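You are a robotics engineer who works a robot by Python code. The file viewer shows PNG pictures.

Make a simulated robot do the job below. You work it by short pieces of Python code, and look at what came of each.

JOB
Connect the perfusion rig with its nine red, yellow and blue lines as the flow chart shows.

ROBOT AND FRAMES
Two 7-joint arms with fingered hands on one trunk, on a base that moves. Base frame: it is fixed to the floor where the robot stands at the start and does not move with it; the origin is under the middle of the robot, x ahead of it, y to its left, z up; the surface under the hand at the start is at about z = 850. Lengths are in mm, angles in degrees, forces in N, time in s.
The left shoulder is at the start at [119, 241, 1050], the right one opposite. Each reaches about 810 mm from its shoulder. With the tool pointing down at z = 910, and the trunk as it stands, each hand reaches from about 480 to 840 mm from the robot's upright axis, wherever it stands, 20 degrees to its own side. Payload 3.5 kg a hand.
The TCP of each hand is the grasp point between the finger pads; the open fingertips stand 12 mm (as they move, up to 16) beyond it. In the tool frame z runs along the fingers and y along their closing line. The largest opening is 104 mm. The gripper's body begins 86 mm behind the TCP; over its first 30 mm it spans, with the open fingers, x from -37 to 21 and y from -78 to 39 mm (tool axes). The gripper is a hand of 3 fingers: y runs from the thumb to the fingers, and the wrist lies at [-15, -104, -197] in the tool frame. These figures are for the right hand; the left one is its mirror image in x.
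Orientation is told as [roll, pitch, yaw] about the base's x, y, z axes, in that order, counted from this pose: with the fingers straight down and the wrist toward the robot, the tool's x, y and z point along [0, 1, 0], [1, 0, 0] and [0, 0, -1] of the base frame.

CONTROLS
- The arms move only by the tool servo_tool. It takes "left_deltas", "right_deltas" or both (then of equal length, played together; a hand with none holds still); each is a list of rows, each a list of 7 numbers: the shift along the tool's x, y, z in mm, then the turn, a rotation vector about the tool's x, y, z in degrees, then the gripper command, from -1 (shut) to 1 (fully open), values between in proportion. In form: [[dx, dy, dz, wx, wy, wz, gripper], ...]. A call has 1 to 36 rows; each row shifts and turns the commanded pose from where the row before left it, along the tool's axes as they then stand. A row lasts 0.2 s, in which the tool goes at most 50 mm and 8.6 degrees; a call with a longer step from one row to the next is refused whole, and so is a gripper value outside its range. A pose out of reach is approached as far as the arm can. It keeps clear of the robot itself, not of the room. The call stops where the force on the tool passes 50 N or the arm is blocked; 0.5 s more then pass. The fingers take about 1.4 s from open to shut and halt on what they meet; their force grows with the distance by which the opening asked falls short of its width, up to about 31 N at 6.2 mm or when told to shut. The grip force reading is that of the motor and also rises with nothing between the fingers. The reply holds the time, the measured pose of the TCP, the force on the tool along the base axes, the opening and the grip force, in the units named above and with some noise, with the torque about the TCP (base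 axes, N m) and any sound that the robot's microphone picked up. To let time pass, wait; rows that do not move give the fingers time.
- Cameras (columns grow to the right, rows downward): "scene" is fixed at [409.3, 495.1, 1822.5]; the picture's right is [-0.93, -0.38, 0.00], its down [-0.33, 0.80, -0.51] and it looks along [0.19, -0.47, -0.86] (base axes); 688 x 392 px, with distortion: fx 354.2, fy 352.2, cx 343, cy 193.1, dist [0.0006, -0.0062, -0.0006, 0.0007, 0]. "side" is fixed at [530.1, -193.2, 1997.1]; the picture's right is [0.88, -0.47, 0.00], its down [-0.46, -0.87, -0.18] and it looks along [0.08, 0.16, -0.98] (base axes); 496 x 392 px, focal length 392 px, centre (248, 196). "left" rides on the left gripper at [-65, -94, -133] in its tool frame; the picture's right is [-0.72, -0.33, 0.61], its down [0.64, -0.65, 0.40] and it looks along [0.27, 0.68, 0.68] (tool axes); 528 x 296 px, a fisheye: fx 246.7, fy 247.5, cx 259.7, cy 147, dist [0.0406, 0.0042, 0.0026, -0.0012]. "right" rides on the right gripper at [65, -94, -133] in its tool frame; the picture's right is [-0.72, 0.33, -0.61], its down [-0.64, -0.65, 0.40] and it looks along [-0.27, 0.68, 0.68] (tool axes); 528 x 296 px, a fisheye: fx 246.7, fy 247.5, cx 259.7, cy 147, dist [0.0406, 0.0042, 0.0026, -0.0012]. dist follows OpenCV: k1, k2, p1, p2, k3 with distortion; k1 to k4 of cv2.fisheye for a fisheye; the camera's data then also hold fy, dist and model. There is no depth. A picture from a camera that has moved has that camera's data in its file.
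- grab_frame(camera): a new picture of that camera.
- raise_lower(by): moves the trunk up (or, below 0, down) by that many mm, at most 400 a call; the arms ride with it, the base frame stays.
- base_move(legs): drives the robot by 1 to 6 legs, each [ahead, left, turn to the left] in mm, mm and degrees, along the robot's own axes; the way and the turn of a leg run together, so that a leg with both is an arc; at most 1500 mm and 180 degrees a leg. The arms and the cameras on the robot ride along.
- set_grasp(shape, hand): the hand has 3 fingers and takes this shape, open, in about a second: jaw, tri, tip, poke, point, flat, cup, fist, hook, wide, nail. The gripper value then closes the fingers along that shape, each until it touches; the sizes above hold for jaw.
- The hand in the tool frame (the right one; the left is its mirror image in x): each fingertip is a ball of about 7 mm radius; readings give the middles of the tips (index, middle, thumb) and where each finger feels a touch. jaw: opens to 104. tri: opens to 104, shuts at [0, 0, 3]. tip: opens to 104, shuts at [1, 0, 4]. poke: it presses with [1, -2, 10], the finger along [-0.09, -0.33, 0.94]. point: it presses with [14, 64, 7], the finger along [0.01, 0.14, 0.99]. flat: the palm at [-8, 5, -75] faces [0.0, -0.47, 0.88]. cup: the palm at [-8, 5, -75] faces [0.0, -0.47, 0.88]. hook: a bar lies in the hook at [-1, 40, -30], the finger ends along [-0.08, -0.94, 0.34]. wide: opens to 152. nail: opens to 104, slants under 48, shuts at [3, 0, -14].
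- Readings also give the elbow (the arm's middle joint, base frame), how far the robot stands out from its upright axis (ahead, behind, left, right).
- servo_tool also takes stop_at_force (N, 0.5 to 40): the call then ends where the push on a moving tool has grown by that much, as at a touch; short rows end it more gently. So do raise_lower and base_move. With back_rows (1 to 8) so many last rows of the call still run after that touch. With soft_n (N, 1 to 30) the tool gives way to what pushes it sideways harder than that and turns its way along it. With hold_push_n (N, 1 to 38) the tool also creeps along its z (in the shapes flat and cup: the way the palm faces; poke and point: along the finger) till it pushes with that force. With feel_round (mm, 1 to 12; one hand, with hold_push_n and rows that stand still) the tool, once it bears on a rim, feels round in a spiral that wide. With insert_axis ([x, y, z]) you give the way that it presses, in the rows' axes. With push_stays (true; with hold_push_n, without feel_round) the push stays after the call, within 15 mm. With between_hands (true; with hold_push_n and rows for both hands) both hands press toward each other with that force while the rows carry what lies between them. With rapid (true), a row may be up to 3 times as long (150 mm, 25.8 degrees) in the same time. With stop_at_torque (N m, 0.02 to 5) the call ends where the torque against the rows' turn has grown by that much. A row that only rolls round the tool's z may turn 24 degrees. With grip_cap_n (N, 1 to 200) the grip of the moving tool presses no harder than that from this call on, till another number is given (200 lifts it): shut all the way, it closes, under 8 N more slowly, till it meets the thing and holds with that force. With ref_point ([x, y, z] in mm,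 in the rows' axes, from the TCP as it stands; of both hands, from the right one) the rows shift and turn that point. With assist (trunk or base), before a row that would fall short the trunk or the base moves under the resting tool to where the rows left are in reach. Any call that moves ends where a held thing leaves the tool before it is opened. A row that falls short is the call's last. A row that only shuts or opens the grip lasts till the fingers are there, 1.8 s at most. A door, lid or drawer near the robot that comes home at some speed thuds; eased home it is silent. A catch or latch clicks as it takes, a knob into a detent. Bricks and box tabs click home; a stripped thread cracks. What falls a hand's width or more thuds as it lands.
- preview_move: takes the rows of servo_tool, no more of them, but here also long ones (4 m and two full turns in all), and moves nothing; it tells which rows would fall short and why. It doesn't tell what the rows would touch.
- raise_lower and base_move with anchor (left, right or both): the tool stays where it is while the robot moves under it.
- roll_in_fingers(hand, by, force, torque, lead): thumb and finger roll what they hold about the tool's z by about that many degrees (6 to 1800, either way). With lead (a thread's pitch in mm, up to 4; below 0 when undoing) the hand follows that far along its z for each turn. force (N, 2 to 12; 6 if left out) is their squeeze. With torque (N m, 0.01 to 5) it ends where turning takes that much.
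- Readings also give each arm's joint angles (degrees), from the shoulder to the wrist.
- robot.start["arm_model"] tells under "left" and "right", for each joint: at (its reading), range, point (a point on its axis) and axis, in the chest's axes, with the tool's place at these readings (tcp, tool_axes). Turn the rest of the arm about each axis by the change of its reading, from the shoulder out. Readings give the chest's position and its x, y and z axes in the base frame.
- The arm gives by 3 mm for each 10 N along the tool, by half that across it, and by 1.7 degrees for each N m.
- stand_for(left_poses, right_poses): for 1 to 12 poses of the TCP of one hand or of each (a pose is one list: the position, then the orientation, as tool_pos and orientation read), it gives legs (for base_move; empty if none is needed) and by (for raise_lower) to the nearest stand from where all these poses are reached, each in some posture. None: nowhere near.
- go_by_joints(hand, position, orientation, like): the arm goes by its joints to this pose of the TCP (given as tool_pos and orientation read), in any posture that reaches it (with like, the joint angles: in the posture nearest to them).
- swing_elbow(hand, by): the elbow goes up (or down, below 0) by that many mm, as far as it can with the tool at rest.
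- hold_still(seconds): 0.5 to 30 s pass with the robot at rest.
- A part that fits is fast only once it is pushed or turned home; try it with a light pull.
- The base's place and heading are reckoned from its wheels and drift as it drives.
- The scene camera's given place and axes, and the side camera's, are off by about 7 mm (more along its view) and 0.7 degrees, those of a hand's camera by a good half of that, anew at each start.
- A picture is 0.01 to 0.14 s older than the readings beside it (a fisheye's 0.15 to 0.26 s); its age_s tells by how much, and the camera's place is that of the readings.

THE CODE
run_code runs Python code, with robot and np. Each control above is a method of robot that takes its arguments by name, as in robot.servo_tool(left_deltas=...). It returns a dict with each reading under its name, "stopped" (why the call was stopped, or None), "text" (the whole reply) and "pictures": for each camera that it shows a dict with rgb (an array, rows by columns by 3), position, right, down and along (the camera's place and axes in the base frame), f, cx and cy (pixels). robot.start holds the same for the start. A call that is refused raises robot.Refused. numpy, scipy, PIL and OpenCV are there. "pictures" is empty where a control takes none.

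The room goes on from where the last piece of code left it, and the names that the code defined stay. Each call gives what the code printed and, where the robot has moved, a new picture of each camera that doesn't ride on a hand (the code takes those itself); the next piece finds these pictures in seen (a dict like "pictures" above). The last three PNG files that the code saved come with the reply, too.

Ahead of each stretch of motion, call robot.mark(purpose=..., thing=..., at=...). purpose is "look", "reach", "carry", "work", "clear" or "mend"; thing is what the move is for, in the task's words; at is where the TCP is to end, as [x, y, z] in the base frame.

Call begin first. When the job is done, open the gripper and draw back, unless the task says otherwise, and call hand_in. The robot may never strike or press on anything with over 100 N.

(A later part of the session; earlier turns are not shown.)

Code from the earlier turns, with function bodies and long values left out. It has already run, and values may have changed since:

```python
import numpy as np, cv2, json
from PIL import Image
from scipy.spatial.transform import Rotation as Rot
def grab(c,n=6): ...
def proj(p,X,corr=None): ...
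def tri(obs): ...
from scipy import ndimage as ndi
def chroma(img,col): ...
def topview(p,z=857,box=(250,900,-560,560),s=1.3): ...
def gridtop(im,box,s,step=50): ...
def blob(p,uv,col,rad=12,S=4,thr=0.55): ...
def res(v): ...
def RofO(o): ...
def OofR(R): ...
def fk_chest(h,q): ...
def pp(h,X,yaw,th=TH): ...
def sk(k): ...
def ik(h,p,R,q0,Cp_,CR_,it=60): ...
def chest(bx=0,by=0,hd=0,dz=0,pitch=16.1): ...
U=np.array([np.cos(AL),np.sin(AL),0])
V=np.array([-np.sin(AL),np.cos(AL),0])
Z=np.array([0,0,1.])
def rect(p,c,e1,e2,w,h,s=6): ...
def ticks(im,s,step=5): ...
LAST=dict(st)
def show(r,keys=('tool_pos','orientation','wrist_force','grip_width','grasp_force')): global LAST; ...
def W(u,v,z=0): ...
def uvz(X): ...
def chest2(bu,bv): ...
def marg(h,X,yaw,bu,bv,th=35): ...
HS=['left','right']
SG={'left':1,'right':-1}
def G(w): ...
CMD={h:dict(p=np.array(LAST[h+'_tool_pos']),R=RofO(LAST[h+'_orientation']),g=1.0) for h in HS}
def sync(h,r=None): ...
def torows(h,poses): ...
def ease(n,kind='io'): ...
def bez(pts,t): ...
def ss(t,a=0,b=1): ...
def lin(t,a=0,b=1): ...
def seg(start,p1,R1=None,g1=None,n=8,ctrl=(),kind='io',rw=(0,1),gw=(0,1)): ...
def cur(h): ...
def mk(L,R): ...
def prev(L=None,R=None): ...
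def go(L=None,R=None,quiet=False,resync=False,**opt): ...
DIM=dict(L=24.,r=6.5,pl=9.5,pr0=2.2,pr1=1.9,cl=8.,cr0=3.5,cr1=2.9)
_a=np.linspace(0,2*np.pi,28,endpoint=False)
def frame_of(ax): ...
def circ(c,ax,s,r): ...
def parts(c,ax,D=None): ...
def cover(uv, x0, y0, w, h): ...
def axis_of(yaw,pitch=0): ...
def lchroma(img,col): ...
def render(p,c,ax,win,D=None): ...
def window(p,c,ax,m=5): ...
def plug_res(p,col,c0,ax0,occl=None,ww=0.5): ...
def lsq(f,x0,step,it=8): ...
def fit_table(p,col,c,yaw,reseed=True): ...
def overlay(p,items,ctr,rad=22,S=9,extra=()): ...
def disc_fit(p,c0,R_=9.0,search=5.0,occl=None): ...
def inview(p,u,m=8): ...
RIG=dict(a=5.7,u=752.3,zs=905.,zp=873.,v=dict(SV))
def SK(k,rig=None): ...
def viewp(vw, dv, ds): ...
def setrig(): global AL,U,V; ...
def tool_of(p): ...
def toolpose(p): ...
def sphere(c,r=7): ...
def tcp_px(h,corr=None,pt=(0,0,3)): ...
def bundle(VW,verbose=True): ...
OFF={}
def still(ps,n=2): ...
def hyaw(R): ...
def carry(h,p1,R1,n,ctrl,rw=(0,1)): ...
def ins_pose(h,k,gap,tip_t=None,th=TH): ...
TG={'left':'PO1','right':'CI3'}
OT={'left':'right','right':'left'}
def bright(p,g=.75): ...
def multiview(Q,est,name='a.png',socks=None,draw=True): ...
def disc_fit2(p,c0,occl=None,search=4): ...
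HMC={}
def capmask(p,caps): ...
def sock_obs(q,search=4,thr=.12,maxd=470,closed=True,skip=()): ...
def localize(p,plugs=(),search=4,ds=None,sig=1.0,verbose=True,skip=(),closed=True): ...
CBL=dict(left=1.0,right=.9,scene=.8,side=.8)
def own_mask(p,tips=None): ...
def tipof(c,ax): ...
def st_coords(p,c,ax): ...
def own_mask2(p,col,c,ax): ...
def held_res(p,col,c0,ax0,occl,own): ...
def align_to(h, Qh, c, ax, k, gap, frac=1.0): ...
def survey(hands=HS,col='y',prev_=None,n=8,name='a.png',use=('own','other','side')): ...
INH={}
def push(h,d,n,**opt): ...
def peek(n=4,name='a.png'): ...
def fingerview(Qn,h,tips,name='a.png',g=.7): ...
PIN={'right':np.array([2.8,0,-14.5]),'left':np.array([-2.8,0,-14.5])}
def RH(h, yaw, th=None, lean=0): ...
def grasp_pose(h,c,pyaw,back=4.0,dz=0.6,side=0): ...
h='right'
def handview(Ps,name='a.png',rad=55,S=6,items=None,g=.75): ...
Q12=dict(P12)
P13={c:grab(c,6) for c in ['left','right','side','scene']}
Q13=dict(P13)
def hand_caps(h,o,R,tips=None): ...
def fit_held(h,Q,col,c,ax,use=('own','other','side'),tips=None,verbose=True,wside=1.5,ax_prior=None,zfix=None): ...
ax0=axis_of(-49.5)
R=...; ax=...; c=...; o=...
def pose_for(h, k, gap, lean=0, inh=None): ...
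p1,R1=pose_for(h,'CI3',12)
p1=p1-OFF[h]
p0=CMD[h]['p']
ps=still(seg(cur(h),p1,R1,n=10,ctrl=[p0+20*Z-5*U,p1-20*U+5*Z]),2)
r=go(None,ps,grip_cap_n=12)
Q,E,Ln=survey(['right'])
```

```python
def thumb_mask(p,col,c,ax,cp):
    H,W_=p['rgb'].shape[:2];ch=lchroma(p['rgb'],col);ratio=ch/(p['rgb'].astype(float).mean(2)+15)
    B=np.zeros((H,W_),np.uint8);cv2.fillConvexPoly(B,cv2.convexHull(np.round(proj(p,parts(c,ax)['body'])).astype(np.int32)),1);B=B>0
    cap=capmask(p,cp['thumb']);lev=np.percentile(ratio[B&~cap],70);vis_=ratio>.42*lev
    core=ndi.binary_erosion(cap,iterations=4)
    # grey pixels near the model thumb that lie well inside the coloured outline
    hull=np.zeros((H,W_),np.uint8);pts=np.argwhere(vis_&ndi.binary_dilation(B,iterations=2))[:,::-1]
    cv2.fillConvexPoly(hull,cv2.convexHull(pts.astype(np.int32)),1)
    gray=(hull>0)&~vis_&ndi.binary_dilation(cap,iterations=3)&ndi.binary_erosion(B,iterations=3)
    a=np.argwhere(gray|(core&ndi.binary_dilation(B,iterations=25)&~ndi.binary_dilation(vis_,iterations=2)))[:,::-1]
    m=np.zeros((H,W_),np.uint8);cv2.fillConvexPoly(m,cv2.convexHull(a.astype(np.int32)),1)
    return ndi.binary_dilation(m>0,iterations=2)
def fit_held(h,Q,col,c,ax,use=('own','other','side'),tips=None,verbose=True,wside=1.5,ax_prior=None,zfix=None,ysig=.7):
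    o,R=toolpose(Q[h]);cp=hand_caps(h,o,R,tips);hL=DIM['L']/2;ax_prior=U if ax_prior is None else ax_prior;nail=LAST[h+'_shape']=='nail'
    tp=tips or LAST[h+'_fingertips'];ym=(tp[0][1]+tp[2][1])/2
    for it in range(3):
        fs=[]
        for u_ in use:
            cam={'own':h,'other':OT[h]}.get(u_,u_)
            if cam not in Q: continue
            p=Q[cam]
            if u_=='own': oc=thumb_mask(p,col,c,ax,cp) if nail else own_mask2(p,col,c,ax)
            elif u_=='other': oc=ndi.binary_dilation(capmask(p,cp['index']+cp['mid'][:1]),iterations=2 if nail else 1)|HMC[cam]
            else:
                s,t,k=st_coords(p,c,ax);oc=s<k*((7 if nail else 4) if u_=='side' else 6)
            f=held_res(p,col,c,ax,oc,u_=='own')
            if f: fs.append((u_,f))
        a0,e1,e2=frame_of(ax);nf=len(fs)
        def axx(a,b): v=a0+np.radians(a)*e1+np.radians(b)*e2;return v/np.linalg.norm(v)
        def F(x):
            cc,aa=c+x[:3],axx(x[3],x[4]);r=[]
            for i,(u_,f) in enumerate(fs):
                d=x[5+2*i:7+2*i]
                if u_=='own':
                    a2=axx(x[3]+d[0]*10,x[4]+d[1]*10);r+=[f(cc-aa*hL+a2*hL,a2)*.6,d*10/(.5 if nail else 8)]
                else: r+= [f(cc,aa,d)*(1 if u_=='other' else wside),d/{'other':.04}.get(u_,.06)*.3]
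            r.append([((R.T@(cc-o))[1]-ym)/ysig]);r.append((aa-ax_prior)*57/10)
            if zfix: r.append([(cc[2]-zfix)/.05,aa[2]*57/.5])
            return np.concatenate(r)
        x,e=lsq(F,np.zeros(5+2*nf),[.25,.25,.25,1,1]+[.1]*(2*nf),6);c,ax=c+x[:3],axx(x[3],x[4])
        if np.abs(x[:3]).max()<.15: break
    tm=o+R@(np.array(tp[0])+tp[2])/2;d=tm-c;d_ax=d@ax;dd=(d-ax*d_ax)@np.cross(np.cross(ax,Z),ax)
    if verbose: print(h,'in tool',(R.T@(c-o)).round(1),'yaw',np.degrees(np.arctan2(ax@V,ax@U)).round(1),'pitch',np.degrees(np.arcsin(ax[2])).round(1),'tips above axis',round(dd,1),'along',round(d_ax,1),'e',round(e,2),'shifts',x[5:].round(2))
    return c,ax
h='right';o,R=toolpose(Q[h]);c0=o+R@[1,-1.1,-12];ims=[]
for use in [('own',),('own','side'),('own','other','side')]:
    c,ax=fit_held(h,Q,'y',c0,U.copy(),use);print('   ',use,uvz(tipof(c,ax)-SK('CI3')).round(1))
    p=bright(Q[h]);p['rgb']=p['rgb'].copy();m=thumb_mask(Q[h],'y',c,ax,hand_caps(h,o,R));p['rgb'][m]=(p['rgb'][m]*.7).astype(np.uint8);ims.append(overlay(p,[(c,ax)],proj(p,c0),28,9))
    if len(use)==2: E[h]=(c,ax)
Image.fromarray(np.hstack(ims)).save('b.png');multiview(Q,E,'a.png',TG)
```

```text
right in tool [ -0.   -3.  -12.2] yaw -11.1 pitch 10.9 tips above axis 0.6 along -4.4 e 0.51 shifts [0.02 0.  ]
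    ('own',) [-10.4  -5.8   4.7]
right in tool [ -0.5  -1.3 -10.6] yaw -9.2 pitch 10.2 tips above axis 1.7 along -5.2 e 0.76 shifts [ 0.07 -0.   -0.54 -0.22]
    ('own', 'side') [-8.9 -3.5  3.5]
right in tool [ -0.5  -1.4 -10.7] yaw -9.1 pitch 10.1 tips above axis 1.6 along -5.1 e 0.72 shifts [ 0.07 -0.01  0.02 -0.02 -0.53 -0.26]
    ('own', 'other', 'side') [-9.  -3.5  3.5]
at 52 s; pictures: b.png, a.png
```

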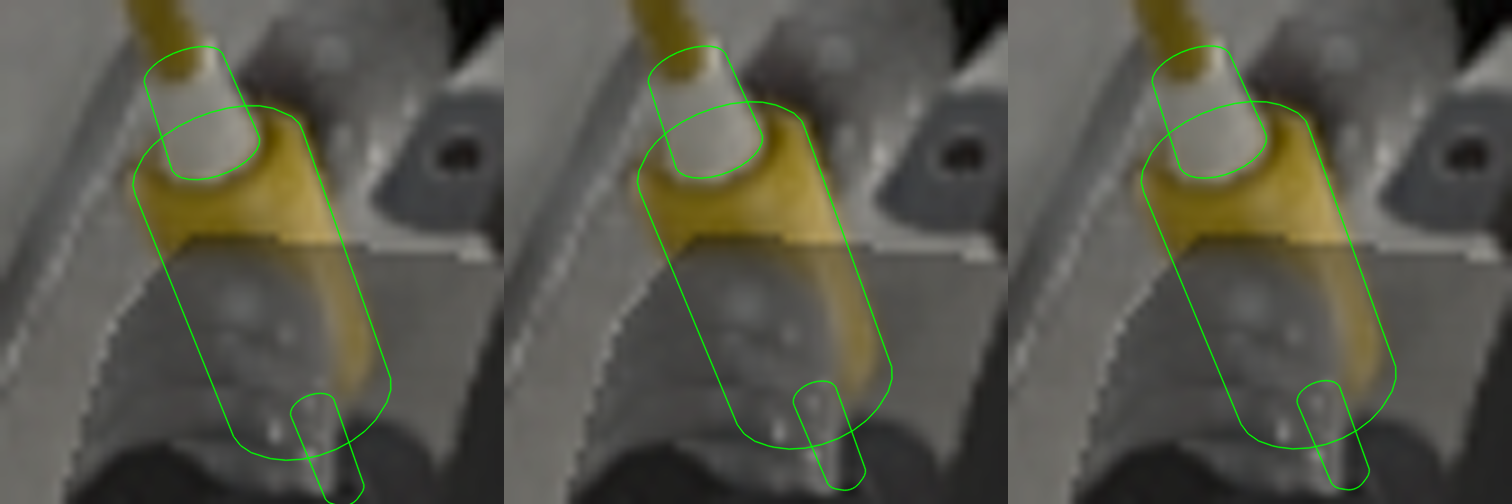

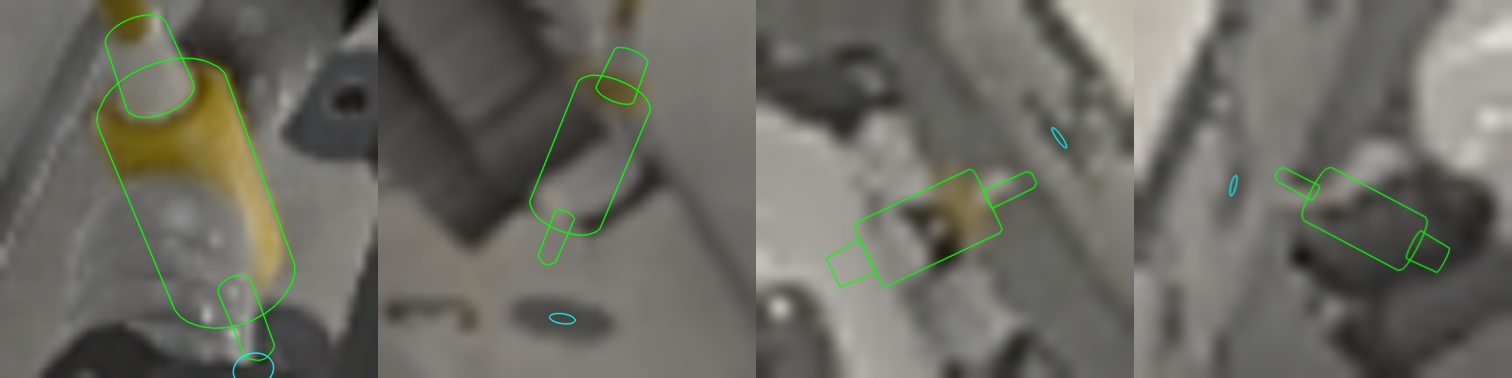

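```python
_c=np.stack([np.cos(_a),np.sin(_a)],1)
def thumb_poly(h,t):
    return np.vstack([t[:2]+t[2]*_c,t[:2]+[3.0*SG[h],14]+(t[2]+2.8)*_c])
def own_nail(p,col,c0,ax0,t0):
    h=p['name'];win=window(p,c0,ax0,6);x0,y0,w,hh=win;cr=p['rgb'][y0:y0+hh,x0:x0+w];ch=lchroma(cr,col);hL=DIM['L']/2;sc=CBL[h];gf=ndi.gaussian_filter
    b0,w0,_=render(p,c0,ax0,win)
    far=cover(proj(p,np.vstack([circ(c0,ax0,-hL-3.5,3.6),circ(c0,ax0,-hL-DIM['cl']-30,10)])),*win)>.05
    m=(ndi.distance_transform_edt(b0<.5)<4.5)&~far
    s_,t_,k_=[a[y0:y0+hh,x0:x0+w] if np.ndim(a) else a for a in st_coords(p,c0,ax0)];hw=DIM['r']*p['f']/np.linalg.norm(c0-p['position']);t_=np.clip(t_/hw,-1,1);s_=np.clip(s_/15,-1.2,1.2)
    def f(c,ax,t,full=False):
        P_=parts(c,ax);B=cover(proj(p,P_['body']),*win);C=cover(proj(p,P_['col']),*win);T=cover(thumb_poly(h,t),*win)
        Fr=np.minimum(cover(proj(p,circ(c,ax,-hL,DIM['r']-.3)),*win),B);vis_=(1-C)*(1-T);S_=(B-Fr)*vis_;Fr=Fr*vis_
        A=np.stack([np.ones_like(B),gf(S_,sc),gf(S_*t_,sc),gf(S_*t_**2,sc),gf(S_*s_,sc),gf(Fr,sc),gf(Fr*t_,sc),gf(C,sc),gf(T,sc)],-1)
        k=np.linalg.lstsq(A[m],ch[m],rcond=None)[0]
        if full: return ch*m,(A@k)*m
        return (A[m]@k-ch[m])/4
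    return f
THP={}
def fit_nail(h,Q,col,c,ax,use=('own','side'),tips=None,verbose=True,wside=1.5,ax_prior=None,zfix=None,ysig=.7,t0=None):
    o,R=toolpose(Q[h]);cp=hand_caps(h,o,R,tips);ax_prior=U if ax_prior is None else ax_prior
    tp=tips or LAST[h+'_fingertips'];ym=(tp[0][1]+tp[2][1])/2
    t=np.r_[proj(Q[h],o+R@(np.array(tp[2])+[0,-.5,0])),12.2];tn=t.copy()
    for it in range(4):
        fo=own_nail(Q[h],col,c,ax,t);fs=[]
        for u_ in use[1:]:
            cam={'other':OT[h]}.get(u_,u_);p=Q[cam]
            if u_=='other': oc=ndi.binary_dilation(capmask(p,cp['index']+cp['mid'][:1]),iterations=2)|HMC[cam]
            else:
                s,t_,k=st_coords(p,c,ax);oc=s<k*7
            f=held_res(p,col,c,ax,oc,False)
            if f: fs.append((u_,f))
        a0,e1,e2=frame_of(ax);nf=len(fs)
        def axx(a,b): v=a0+np.radians(a)*e1+np.radians(b)*e2;return v/np.linalg.norm(v)
        def F(x):
            cc,aa=c+x[:3],axx(x[3],x[4]);tt=t+x[5:8];r=[fo(cc,aa,tt)*.7,(tt-tn)/[2,2,.4]]
            for i,(u_,f) in enumerate(fs):
                d=x[8+2*i:10+2*i];r+= [f(cc,aa,d)*(1 if u_=='other' else wside),d/{'other':.04}.get(u_,.06)*.3]
            r.append([((R.T@(cc-o))[1]-ym)/ysig]);r.append((aa-ax_prior)*57/10)
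            if zfix: r.append([(cc[2]-zfix)/.05,aa[2]*57/.5])
            return np.concatenate(r)
        x,e=lsq(F,np.zeros(8+2*nf),[.25,.25,.25,1,1,.3,.3,.2]+[.1]*(2*nf),6);c,ax,t=c+x[:3],axx(x[3],x[4]),t+x[5:8]
        if np.abs(x[:3]).max()<.12: break
    tm=o+R@(np.array(tp[0])+tp[2])/2;d=tm-c;d_ax=d@ax;dd=(d-ax*d_ax)@np.cross(np.cross(ax,Z),ax);THP[h]=(t,fo(c,ax,t,True))
    if verbose: print(h,'in tool',(R.T@(c-o)).round(1),'yaw',np.degrees(np.arctan2(ax@V,ax@U)).round(1),'pitch',np.degrees(np.arcsin(ax[2])).round(1),'tips above axis',round(dd,1),'along',round(d_ax,1),'e',round(e,2),'thumb',(t-tn).round(1),'shifts',x[8:].round(2))
    return c,ax
ims=[]
for use in [('own',),('own','side'),('own','other','side')]:
    c,ax=fit_nail(h,Q,'y',c0,U.copy(),use);print('   ',use,uvz(tipof(c,ax)-SK('CI3')).round(1))
    if len(use)==2: E[h]=(c,ax);a,b=THP[h][1]
Image.fromarray(cv2.resize(np.clip(np.hstack([a*2,b*2,128+(a-b)*6]),0,255).astype(np.uint8),None,fx=9,fy=9,interpolation=cv2.INTER_NEAREST)).save('b.png');multiview(Q,E,'a.png',TG)
o,R=toolpose(Q12[h]);fit_nail(h,Q12,'y',o+R@PIN[h]+ax0*4-1.5*Z,ax0,('own',),tips=[[3.8,11.5,-13.1],[0,0,0],[1.7,-14,-13.4]],ax_prior=ax0)
```

```text
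right in tool [ 0.1  0.3 -9.7] yaw -6.2 pitch 8.5 tips above axis 2.6 along -5.0 e 0.53 thumb [ 1.1 -0.2  0. ] shifts []
    ('own',) [-8.6 -0.8  1.7]
right in tool [  0.5  -0.2 -10.4] yaw -5.8 pitch 8.2 tips above axis 2.2 along -4.4 e 0.61 thumb [ 1.1 -0.2  0. ] shifts [-0.34  0.18]
    ('own', 'side') [-9.3 -1.2  1.9]
right in tool [  0.6  -0.3 -10.5] yaw -5.8 pitch 8.2 tips above axis 2.2 along -4.3 e 0.59 thumb [ 1.1 -0.2  0. ] shifts [ 0.03 -0.02 -0.33  0.15]
    ('own', 'other', 'side') [-9.4 -1.2  2. ]
right in tool [-1.3  3.2 -7.3] yaw -56.6 pitch 1.8 tips above axis 2.4 along -6.7 e 0.61 thumb [ 1.6 -2.   0.7] shifts []
at 52 s; pictures: b.png, a.png
```

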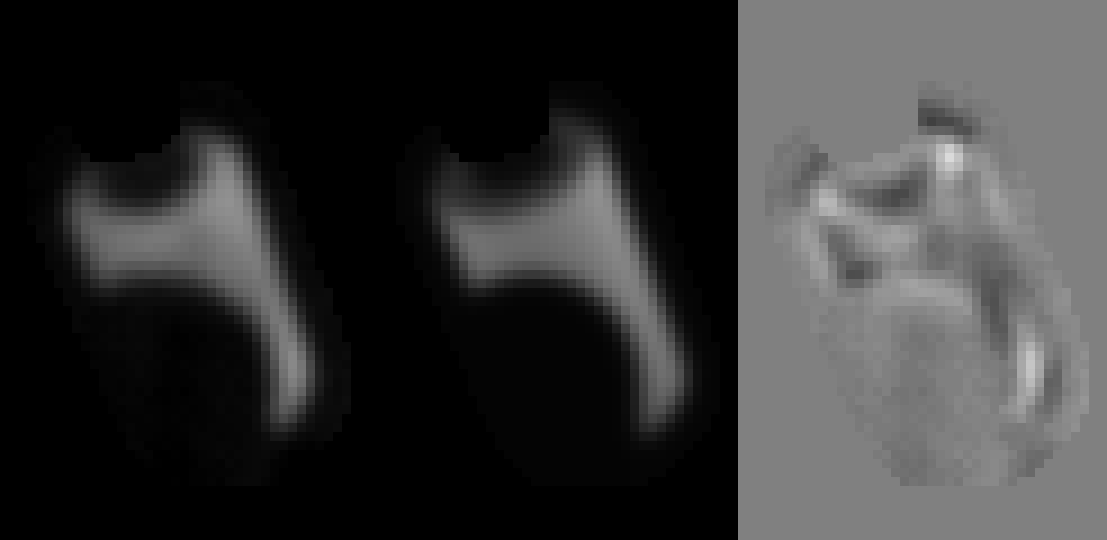

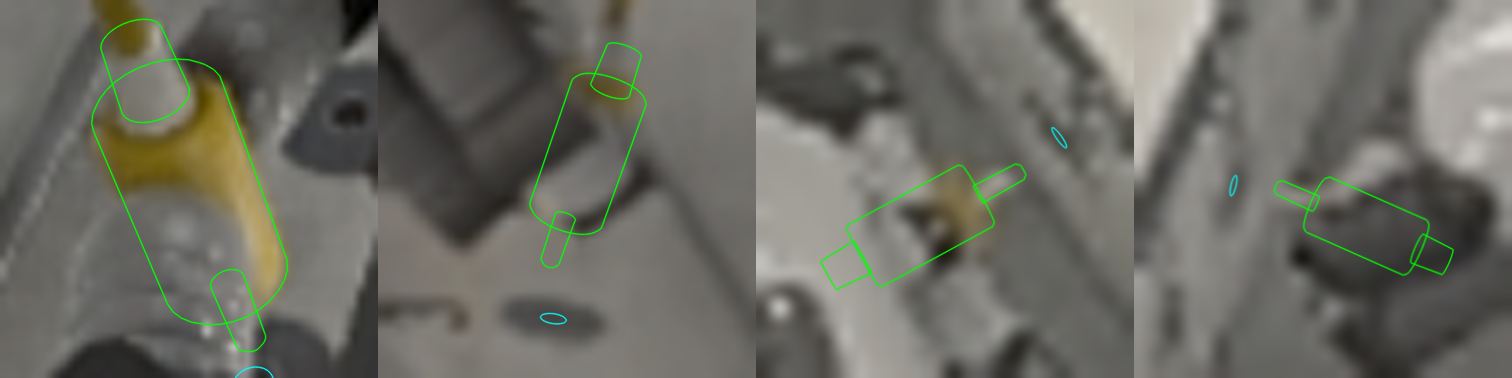

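```python
def stretch(p,ctr,rad,S,lo=2,hi=99.5):
    q=dict(p);x0,y0=int(ctr[0])-rad,int(ctr[1])-rad;cr=p['rgb'][max(y0,0):y0+2*rad,max(x0,0):x0+2*rad].astype(float);a,b=np.percentile(cr.mean(2),[lo,hi])
    q['rgb']=np.clip((p['rgb'].astype(float)-a)/(b-a)*255,0,255).astype(np.uint8);return q
Pz={c:grab(c,30) for c in ['left','right','side','scene']}
for k in Pz: Q[k]=dict(Q[k]);Q[k]['rgb']=Pz[k]['rgb']
c,ax=E[h];rows=[[],[]]
for cam,rad in ((h,14),('left',9),('side',7),('scene',7)):
    u=proj(Q[cam],c+ax*17);q=stretch(Q[cam],u,rad,1,15,99.7)
    for j in (0,1): rows[j].append(cv2.resize(overlay(q,[(c,ax)] if j else [],u,rad,int(190/rad)),(380,380)))
Image.fromarray(np.vstack([np.hstack(r_) for r_ in rows])).save('a.png')
```

```text
at 52 s; pictures: a.png
```

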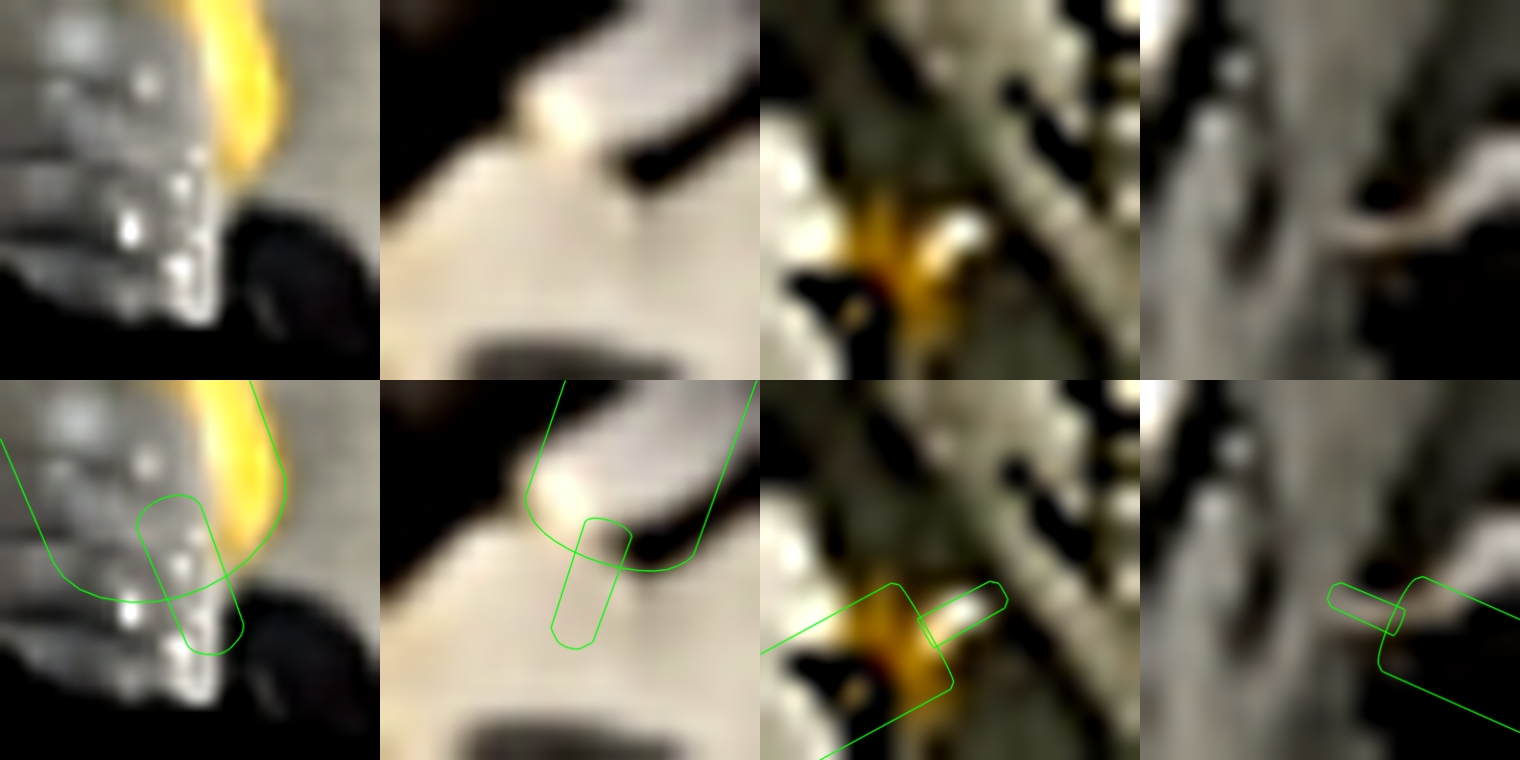

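```python
c,ax=E[h];c=c+W(-1,-.2,0.1);o,R=toolpose(Q[h]);INH[h]=(R.T@(c-o),R.T@ax)
p1,R1=align_to(h,Q[h],c,ax,'CI3',2.5,.9);print(uvz(p1-CMD[h]['p']))
r=go(None,still(seg(cur(h),p1,R1,n=4,ctrl=[p1-U*4]),2));show(r,('fingertips','touch'))
def survey(hands=HS,col='y',n=10,name='a.png',use=('own','other','side')):
    Pn={c:grab(c,n) for c in ['left','right','side','scene']}
    Ln={h:localize(Pn[h],[],search=4,skip=()) for h in HS};Qn={h:Ln[h]['q'] for h in HS};Qn['side']=Pn['side'];Qn['scene']=Pn['scene'];E={}
    for h in HS: OFF[h]=toolpose(Qn[h])[0]-CMD[h]['p']
    for h in hands:
        o,R=toolpose(Qn[h]);ct,at=INH[h];print(h,'rigid prediction',uvz(tipof(o+R@ct,R@at)-SK(TG[h])).round(1))
        E[h]=(fit_nail if LAST[h+'_shape']=='nail' else fit_held)(h,Qn,col,o+R@ct,R@at,use)
        print('   tip-socket',TG[h],uvz(tipof(*E[h])-SK(TG[h])).round(1),'off',OFF[h].round(1))
    multiview(Qn,E,name,TG);return Qn,E,Ln
def pinview(Q,E,name='b.png'):
    rows=[]
    for h,(c,ax) in E.items():
        rr=[[],[]]
        for cam,rad in ((h,14),(OT[h],9),('side',7),('scene',7)):
            u=proj(Q[cam],c+ax*17);q=stretch(Q[cam],u,rad,1,2,99.9)
            for j in (0,1): rr[j].append(cv2.resize(overlay(q,[(c,ax)] if j else [],u,rad,int(190/rad),extra=[circ(SK(TG[h]),U,0,2.3)] if j else []),(380,380)))
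        rows+=[np.hstack(x) for x in rr]
    Image.fromarray(np.vstack(rows)).save(name)
Q,E,Ln=survey(['right'],use=('own',));pinview(Q,E)
```

```text
[ 6.33805288  0.09756558 -0.25272255]
t 53.3 stopped: None
  left [[722.4, 72.9, 900.0], [34.0, 0.0, -87.3], [-0.6, 0.3, -0.7], 4.5, 8.8]
  right [[756.9, -161.6, 882.9], [-29.5, -0.5, 101.7], [-0.4, 0.1, 0.0], 7.3, 5.4]
  extra {'left_mean force': [-0.15, 0.17, 0.04], 'left_touch': [[-2.2, 4.2, 4.8], None, [-1.5, -7.3, 5.2]], 'right_mean force': [-0.01, 0.26, -0.21], 'right_touch': [[3.6, 5.6, -13.0], None, [2.7, -8.1, -13.2]], "right joints allow a turn about the tool's z of": [260.0, -40.0]}
t 53.3 stopped: None
  left [[[-1.6, 7.9, 4.3], [9.0, -1.3, -59.2], [-0.7, -12.1, 3.7]], [[-2.2, 4.2, 4.8], None, [-1.5, -7.3, 5.2]]]
  right [[[3.7, 10.3, -13.8], [-8.9, -3.5, -57.2], [3.1, -12.6, -15.3]], [[3.6, 5.6, -13.0], None, [2.7, -8.1, -13.2]]]
  extra {'left_mean force': [-0.15, 0.17, 0.04], 'left_touch': [[-2.2, 4.2, 4.8], None, [-1.5, -7.3, 5.2]], 'right_mean force': [-0.01, 0.26, -0.21], 'right_touch': [[3.6, 5.6, -13.0], None, [2.7, -8.1, -13.2]], "right joints allow a turn about the tool's z of": [260.0, -40.0]}
left dv [-1.59 -0.86  0.27  0.02  0.01 -0.15] {'PI3': [-0.02, 0.01, 0.15], 'CI1': [-0.09, 0.0, 0.25], 'CI2': [0.08, -0.02, 0.12], 'CI3': [-0.15, -0.09, 0.24]}
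right dv [ 0.25  0.28  0.18 -0.01 -0.01 -0.  ] {'PO2': [-0.01, 0.01, 0.17], 'CO1': [0.08, -0.02, 0.45]}
right rigid prediction [-3.1 -0.8  0.1]
right in tool [-0.3  0.4 -9.2] yaw 3.5 pitch -1.1 tips above axis 2.7 along -5.8 e 0.4 thumb [ 1.  -0.1  0.2] shifts []
   tip-socket CI3 [-1.   1.9 -1.4] off [ 0.8 -2.9 -1.6]
at 53 s; pictures: scene, side, a.png, b.png
```

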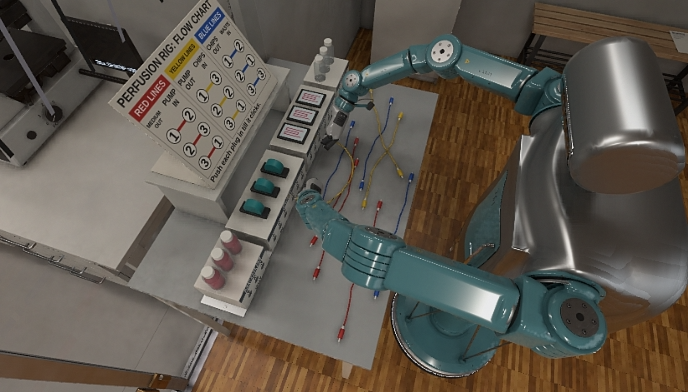

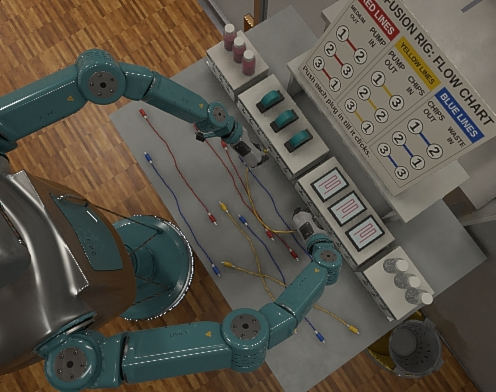

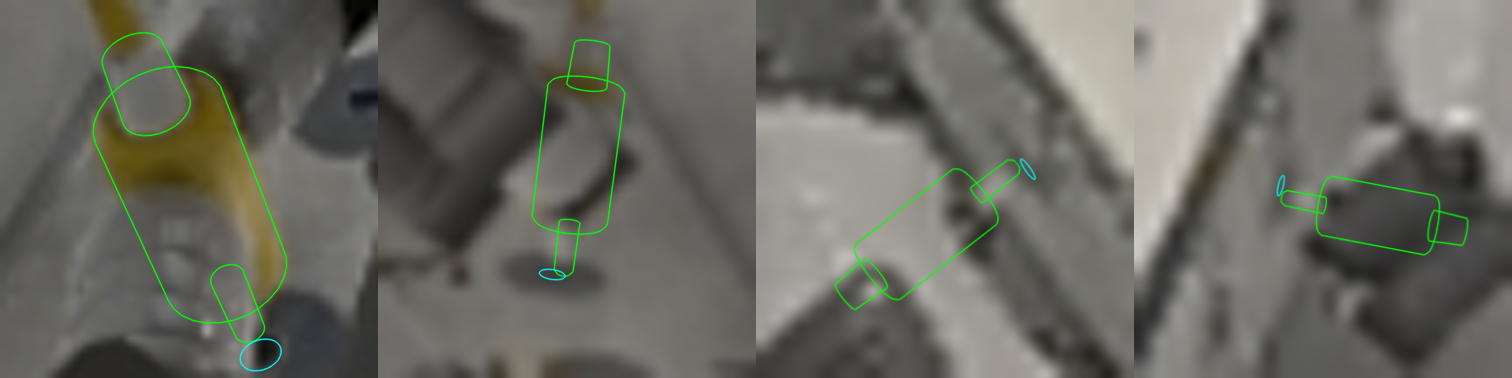

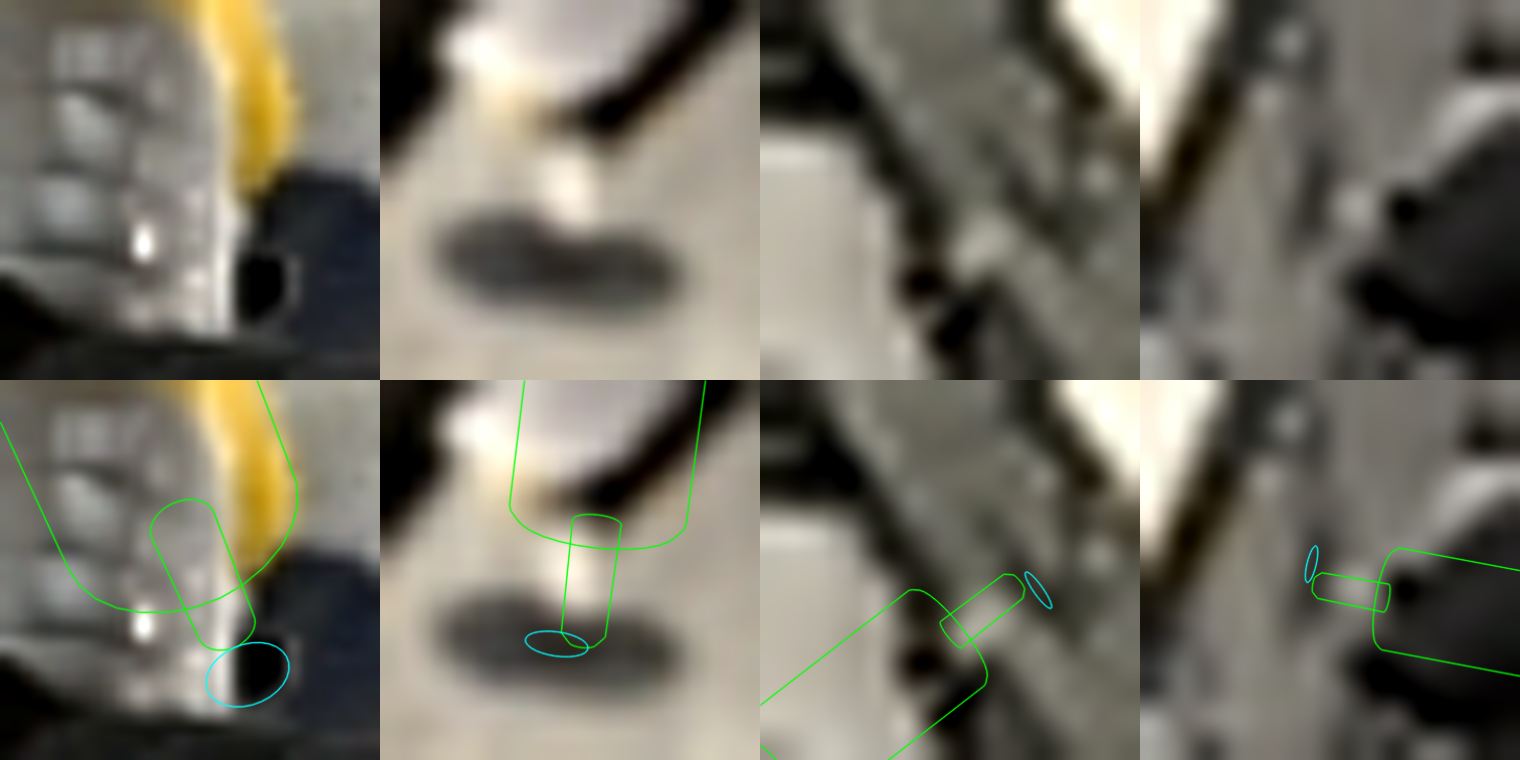

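```python
c,ax=E[h];c=c+W(-1.6,-1.4,.7);o,R=toolpose(Q[h]);INH[h]=(R.T@(c-o),R.T@ax)
robot.mark(purpose='work',thing='yellow plug into chips IN 3',at=(CMD['right']['p']+12*U).tolist())
p0=CMD[h]['p'].copy();_,R,g=cur(h)
ps=[(p0+W(1,-.5,.7),R,g)]+[(p0+W(u_,-.5,.7),R,g) for u_ in (2,3,4,5,6,7)]
pr=np.array(LAST['right_tool_pos']);r=go(None,ps,stop_at_force=3);print(uvz(np.array(r['right_tool_pos'])-pr));show(r,('fingertips','touch','ft_torque'))
Q,E,Ln=survey(['right'],use=('own',));pinview(Q,E)
```

```text
t 55.5 stopped: stopped in row 7 (right hand): the force on the tool changed by as much as was asked; the commanded pose now lies on the row's line, as far along as the tool got
  left [[722.4, 72.9, 900.1], [34.0, 0.0, -87.3], [-0.8, 0.4, -0.3], 4.5, 9.2]
  right [[762.7, -163.6, 883.5], [-29.4, -0.5, 101.6], [-0.9, -0.8, -1.0], 7.2, 8.8]
  extra {'left_touch': [[-2.0, 3.9, 4.8], None, [-2.5, -6.9, 4.6]], 'right_touch': [[1.1, 5.2, -12.2], None, [1.4, -7.7, -11.3]], "right joints allow a turn about the tool's z of": [250.0, -30.0], 'stopped in row 7 (right hand)': "the force on the tool changed by as much as was asked; the commanded pose now lies on the row's line, as far along as the tool got"}
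[ 5.5676012  -2.57717227  0.6       ]
t 55.5 stopped: stopped in row 7 (right hand): the force on the tool changed by as much as was asked; the commanded pose now lies on the row's line, as far along as the tool got
  left [[[-1.6, 7.9, 4.3], [9.0, -1.3, -59.2], [-0.7, -12.1, 3.7]], [[-2.0, 3.9, 4.8], None, [-2.5, -6.9, 4.6]], [-0.01, -0.02, 0.02]]
  right [[[3.9, 9.3, -14.1], [-9.8, -3.4, -58.3], [1.8, -12.5, -15.2]], [[1.1, 5.2, -12.2], None, [1.4, -7.7, -11.3]], [0.0, -0.02, -0.06]]
  extra {'left_touch': [[-2.0, 3.9, 4.8], None, [-2.5, -6.9, 4.6]], 'right_touch': [[1.1, 5.2, -12.2], None, [1.4, -7.7, -11.3]], "right joints allow a turn about the tool's z of": [250.0, -30.0], 'stopped in row 7 (right hand)': "the force on the tool changed by as much as was asked; the commanded pose now lies on the row's line, as far along as the tool got"}
left dv [-1.56 -0.97  0.38  0.03  0.01 -0.14] {'PI3': [-0.02, 0.01, 0.15], 'CI1': [-0.13, -0.03, 0.25], 'CI2': [0.07, -0.04, 0.14]}
right dv [ 0.01  0.03  0.16  0.01 -0.   -0.  ] {'PO2': [0.01, -0.0, 0.19]}
right rigid prediction [ 3.7 -0.1 -0.4]
right in tool [-0.1  0.4 -9.7] yaw 4.9 pitch -0.9 tips above axis 2.7 along -5.1 e 0.43 thumb [ 0.3 -1.1  0.3] shifts []
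   tip-socket CI3 [ 4.9  1.8 -0.7] off [ 1.6  0.1 -0.5]
at 56 s; pictures: scene, side, a.png, b.png
```

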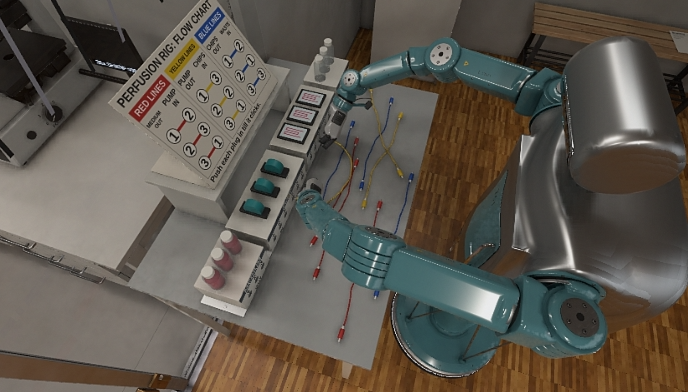

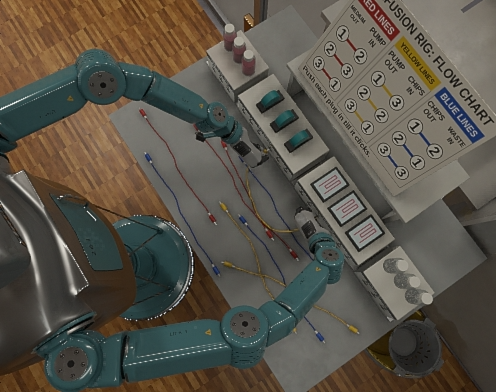

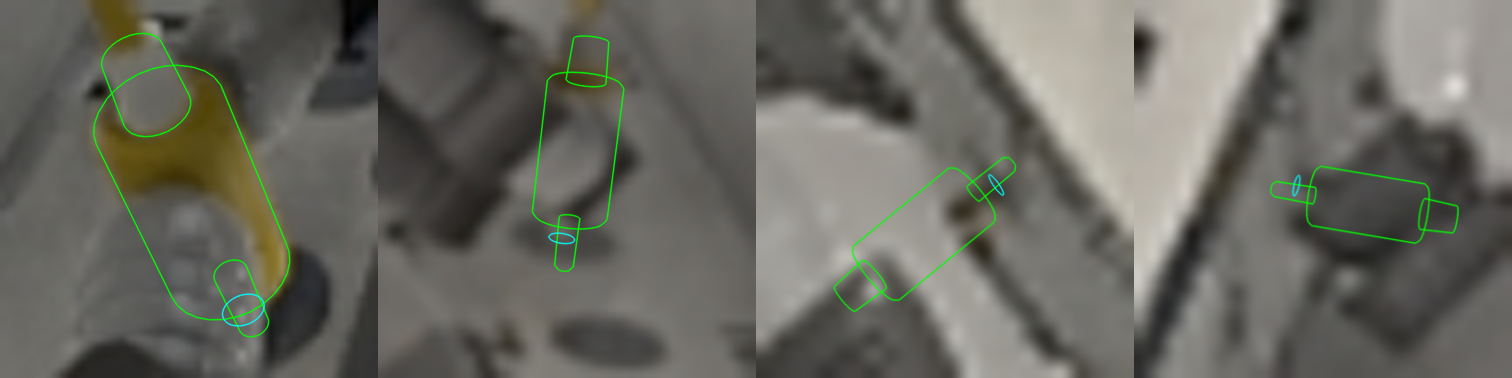

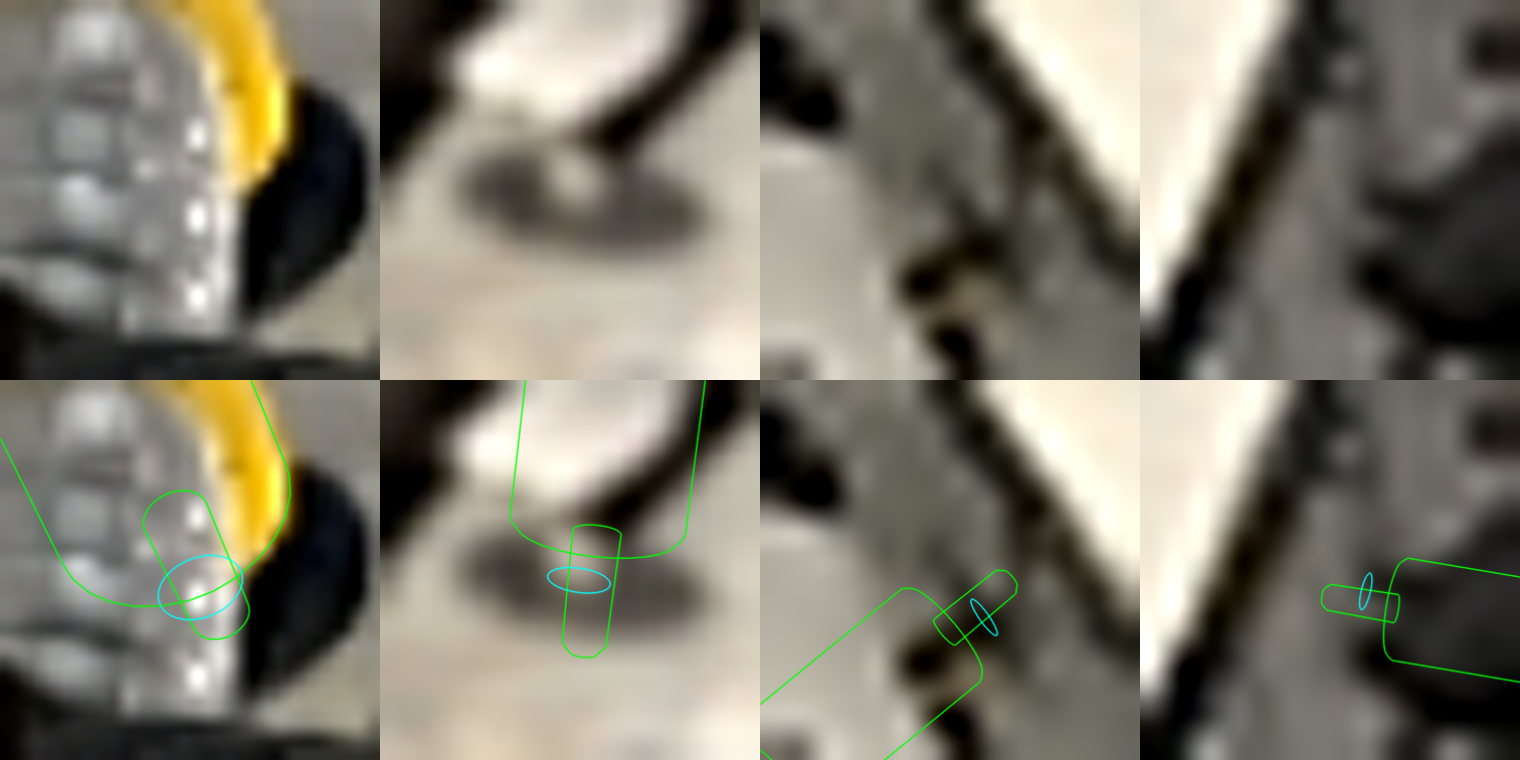

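```python
r=push('right',U*8,6,stop_at_force=12);show(r,('fingertips',))
Q,E,Ln=survey(['right'],use=('own',));pinview(Q,E)
```

```text
t 57.2 None
right moved [6.2 0.9 0.4] F [-9.3 -0.7 -1. ] T [0.01, -0.07, -0.01] w 7.1 g 11.7 [[3.1, 5.3, -13.1], None, [3.5, -7.0, -12.2]]
{}
t 57.2 stopped: None
  left [[[-1.6, 7.9, 4.3], [9.0, -1.3, -59.2], [-0.7, -12.1, 3.7]]]
  right [[[5.0, 8.3, -13.6], [-9.1, -3.3, -59.3], [2.5, -13.2, -14.1]]]
  extra {'left_touch': [[-1.7, 4.2, 4.7], None, [-1.7, -8.1, 5.1]], 'right_touch': [[3.1, 5.3, -13.1], None, [3.5, -7.0, -12.2]], "right joints allow a turn about the tool's z of": [240.0, -10.0]}
left dv [-1.59 -0.34 -0.51  0.04  0.04 -0.07] {'PI3': [0.0, 0.01, 0.14], 'CI1': [-0.29, -0.19, 0.25], 'CI2': [0.18, 0.03, 0.18]}
right dv [-0.46  0.08 -0.17  0.01  0.01  0.01] {'PO1': [0.17, 0.07, 0.2], 'PO2': [-0.22, -0.11, 0.22]}
right rigid prediction [ 8.8  0.8 -0.8]
right in tool [  2.1  -0.4 -11.5] yaw 4.4 pitch -0.8 tips above axis 1.2 along -2.6 e 0.45 thumb [ 1.3 -3.2  0.4] shifts []
   tip-socket CI3 [ 7.3  1.3 -0.6] off [-1.5  0.6 -0.9]
at 57 s; pictures: scene, side, a.png, b.png
```

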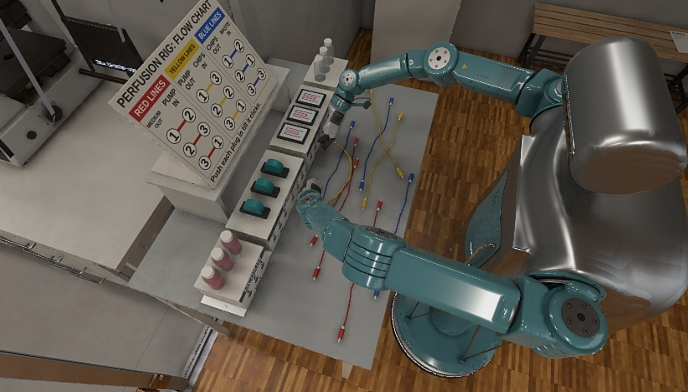

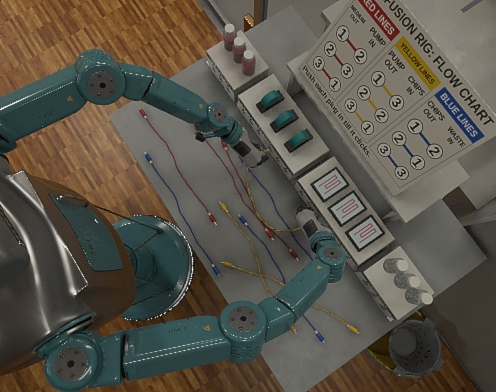

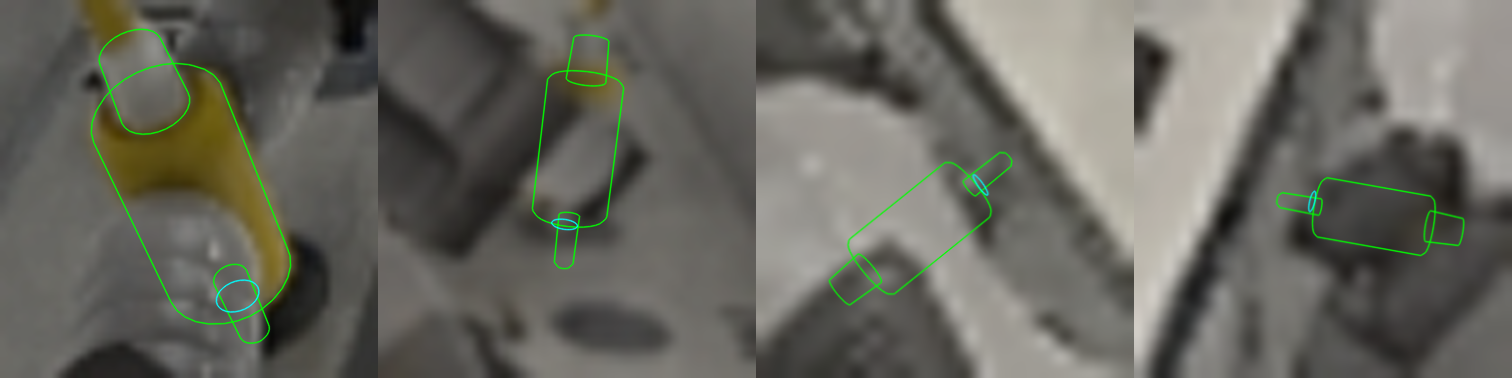

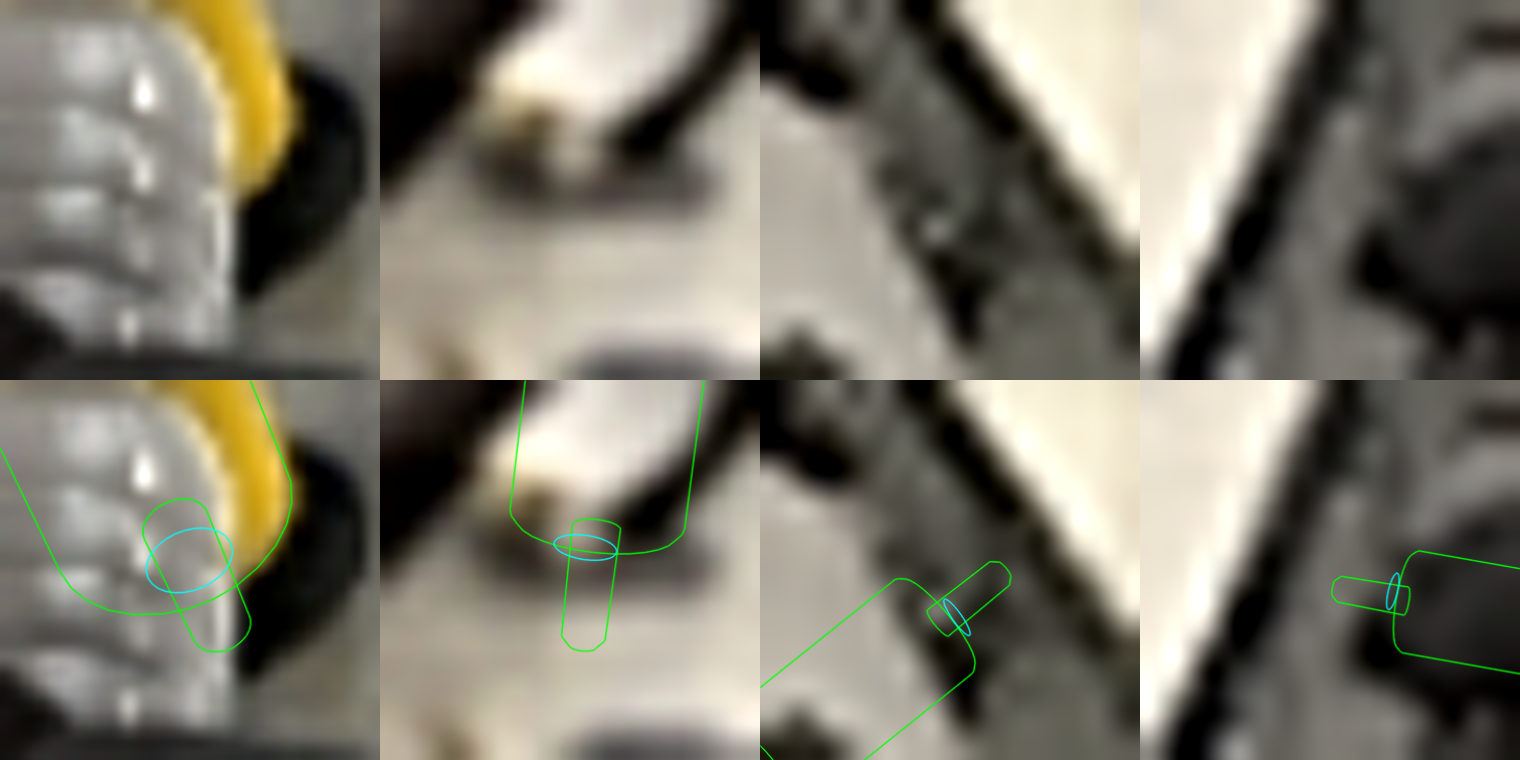

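```python
r=push('right',U*5,5,stop_at_force=10,grip_cap_n=20);print(r['text'])
Q,E,Ln=survey(['right'],use=('own',));pinview(Q,E)
```

```text
t 58.4 None
right moved [ 3.6  0.8 -1. ] F [-9.3 -0.8 -0.2] T [0.06, -0.09, -0.05] w 6.8 g 19.8 [[2.9, 4.5, -12.0], None, [2.5, -7.7, -10.6]]
{'heard': 'snap'}
t: 58.4
left_tool_pos: [721.4, 72.7, 900.9]
left_orientation: [34.0, 0.0, -87.3]
left_wrist_force: [0.4, -0.3, -0.6]
left_ft_torque: [-0.02, 0.0, 0.03]
left_grip_width: 5.3
left_grasp_force: 9.1
left_shape: tip
left_fingertips: [[-1.6, 7.9, 4.3], [9.0, -1.3, -59.2], [-0.3, -11.3, 2.9]]
left_touch: [[-1.8, 3.1, 5.1], -, [-0.8, -6.7, 4.8]]
left_joint angles: [99.2, -0.1, -144.6, 61.7, 44.3, 9.2, 27.1]
left_elbow: [437.2, 288.4, 1248.7]
right_tool_pos: [772.3, -160.9, 882.9]
right_orientation: [-29.2, -0.5, 101.8]
right_wrist_force: [-9.2, -1.7, -0.2]
right_ft_torque: [0.06, -0.09, -0.05]
right_grip_width: 6.8
right_grasp_force: 19.8
right_shape: nail
right_fingertips: [[5.0, 8.3, -13.6], [-9.1, -3.3, -59.3], [4.6, -12.6, -14.9]]
right_touch: [[2.9, 4.5, -12.0], -, [2.5, -7.7, -10.6]]
right_joint angles: [85.4, 27.9, -125.4, 36.3, -4.6, 48.9, 42.7]
right_elbow: [465.0, -293.4, 1187.6]
right joints allow a turn about the tool's z of: [230.0, -10.0]
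trunk travel left (down, up): [-348.0, 406.0]
robot x, y, heading: [106.1, 29.3, 5.6]
stands out: [650.0, 240.0, 304.0, 441.0]
chest position: [139.5, 34.4, 1252.8]
chest axes: [[0.9909, 0.0993, -0.0913], [-0.0997, 0.995, 0.0], [0.0908, 0.0091, 0.9958]]
heard: snap
left dv [-1.4  -0.3  -0.61  0.04  0.04 -0.07] {'PI3': [0.0, 0.01, 0.14], 'CI1': [-0.25, -0.13, 0.25], 'CI2': [0.13, 0.01, 0.16]}
right dv [-0.41 -0.03 -0.58 -0.03  0.01  0.02] {'PO2': [-0.03, -0.01, 0.19]}
right rigid prediction [13.3  0.7 -0.9]
right in tool [  2.5   0.9 -11.1] yaw 5.5 pitch -0.1 tips above axis 1.6 along -3.5 e 0.44 thumb [ 2.4 -0.8  0.8] shifts []
   tip-socket CI3 [11.4  2.9 -0.9] off [-1.9  0.4 -0.9]
at 58 s; pictures: scene, side, a.png, b.png
```

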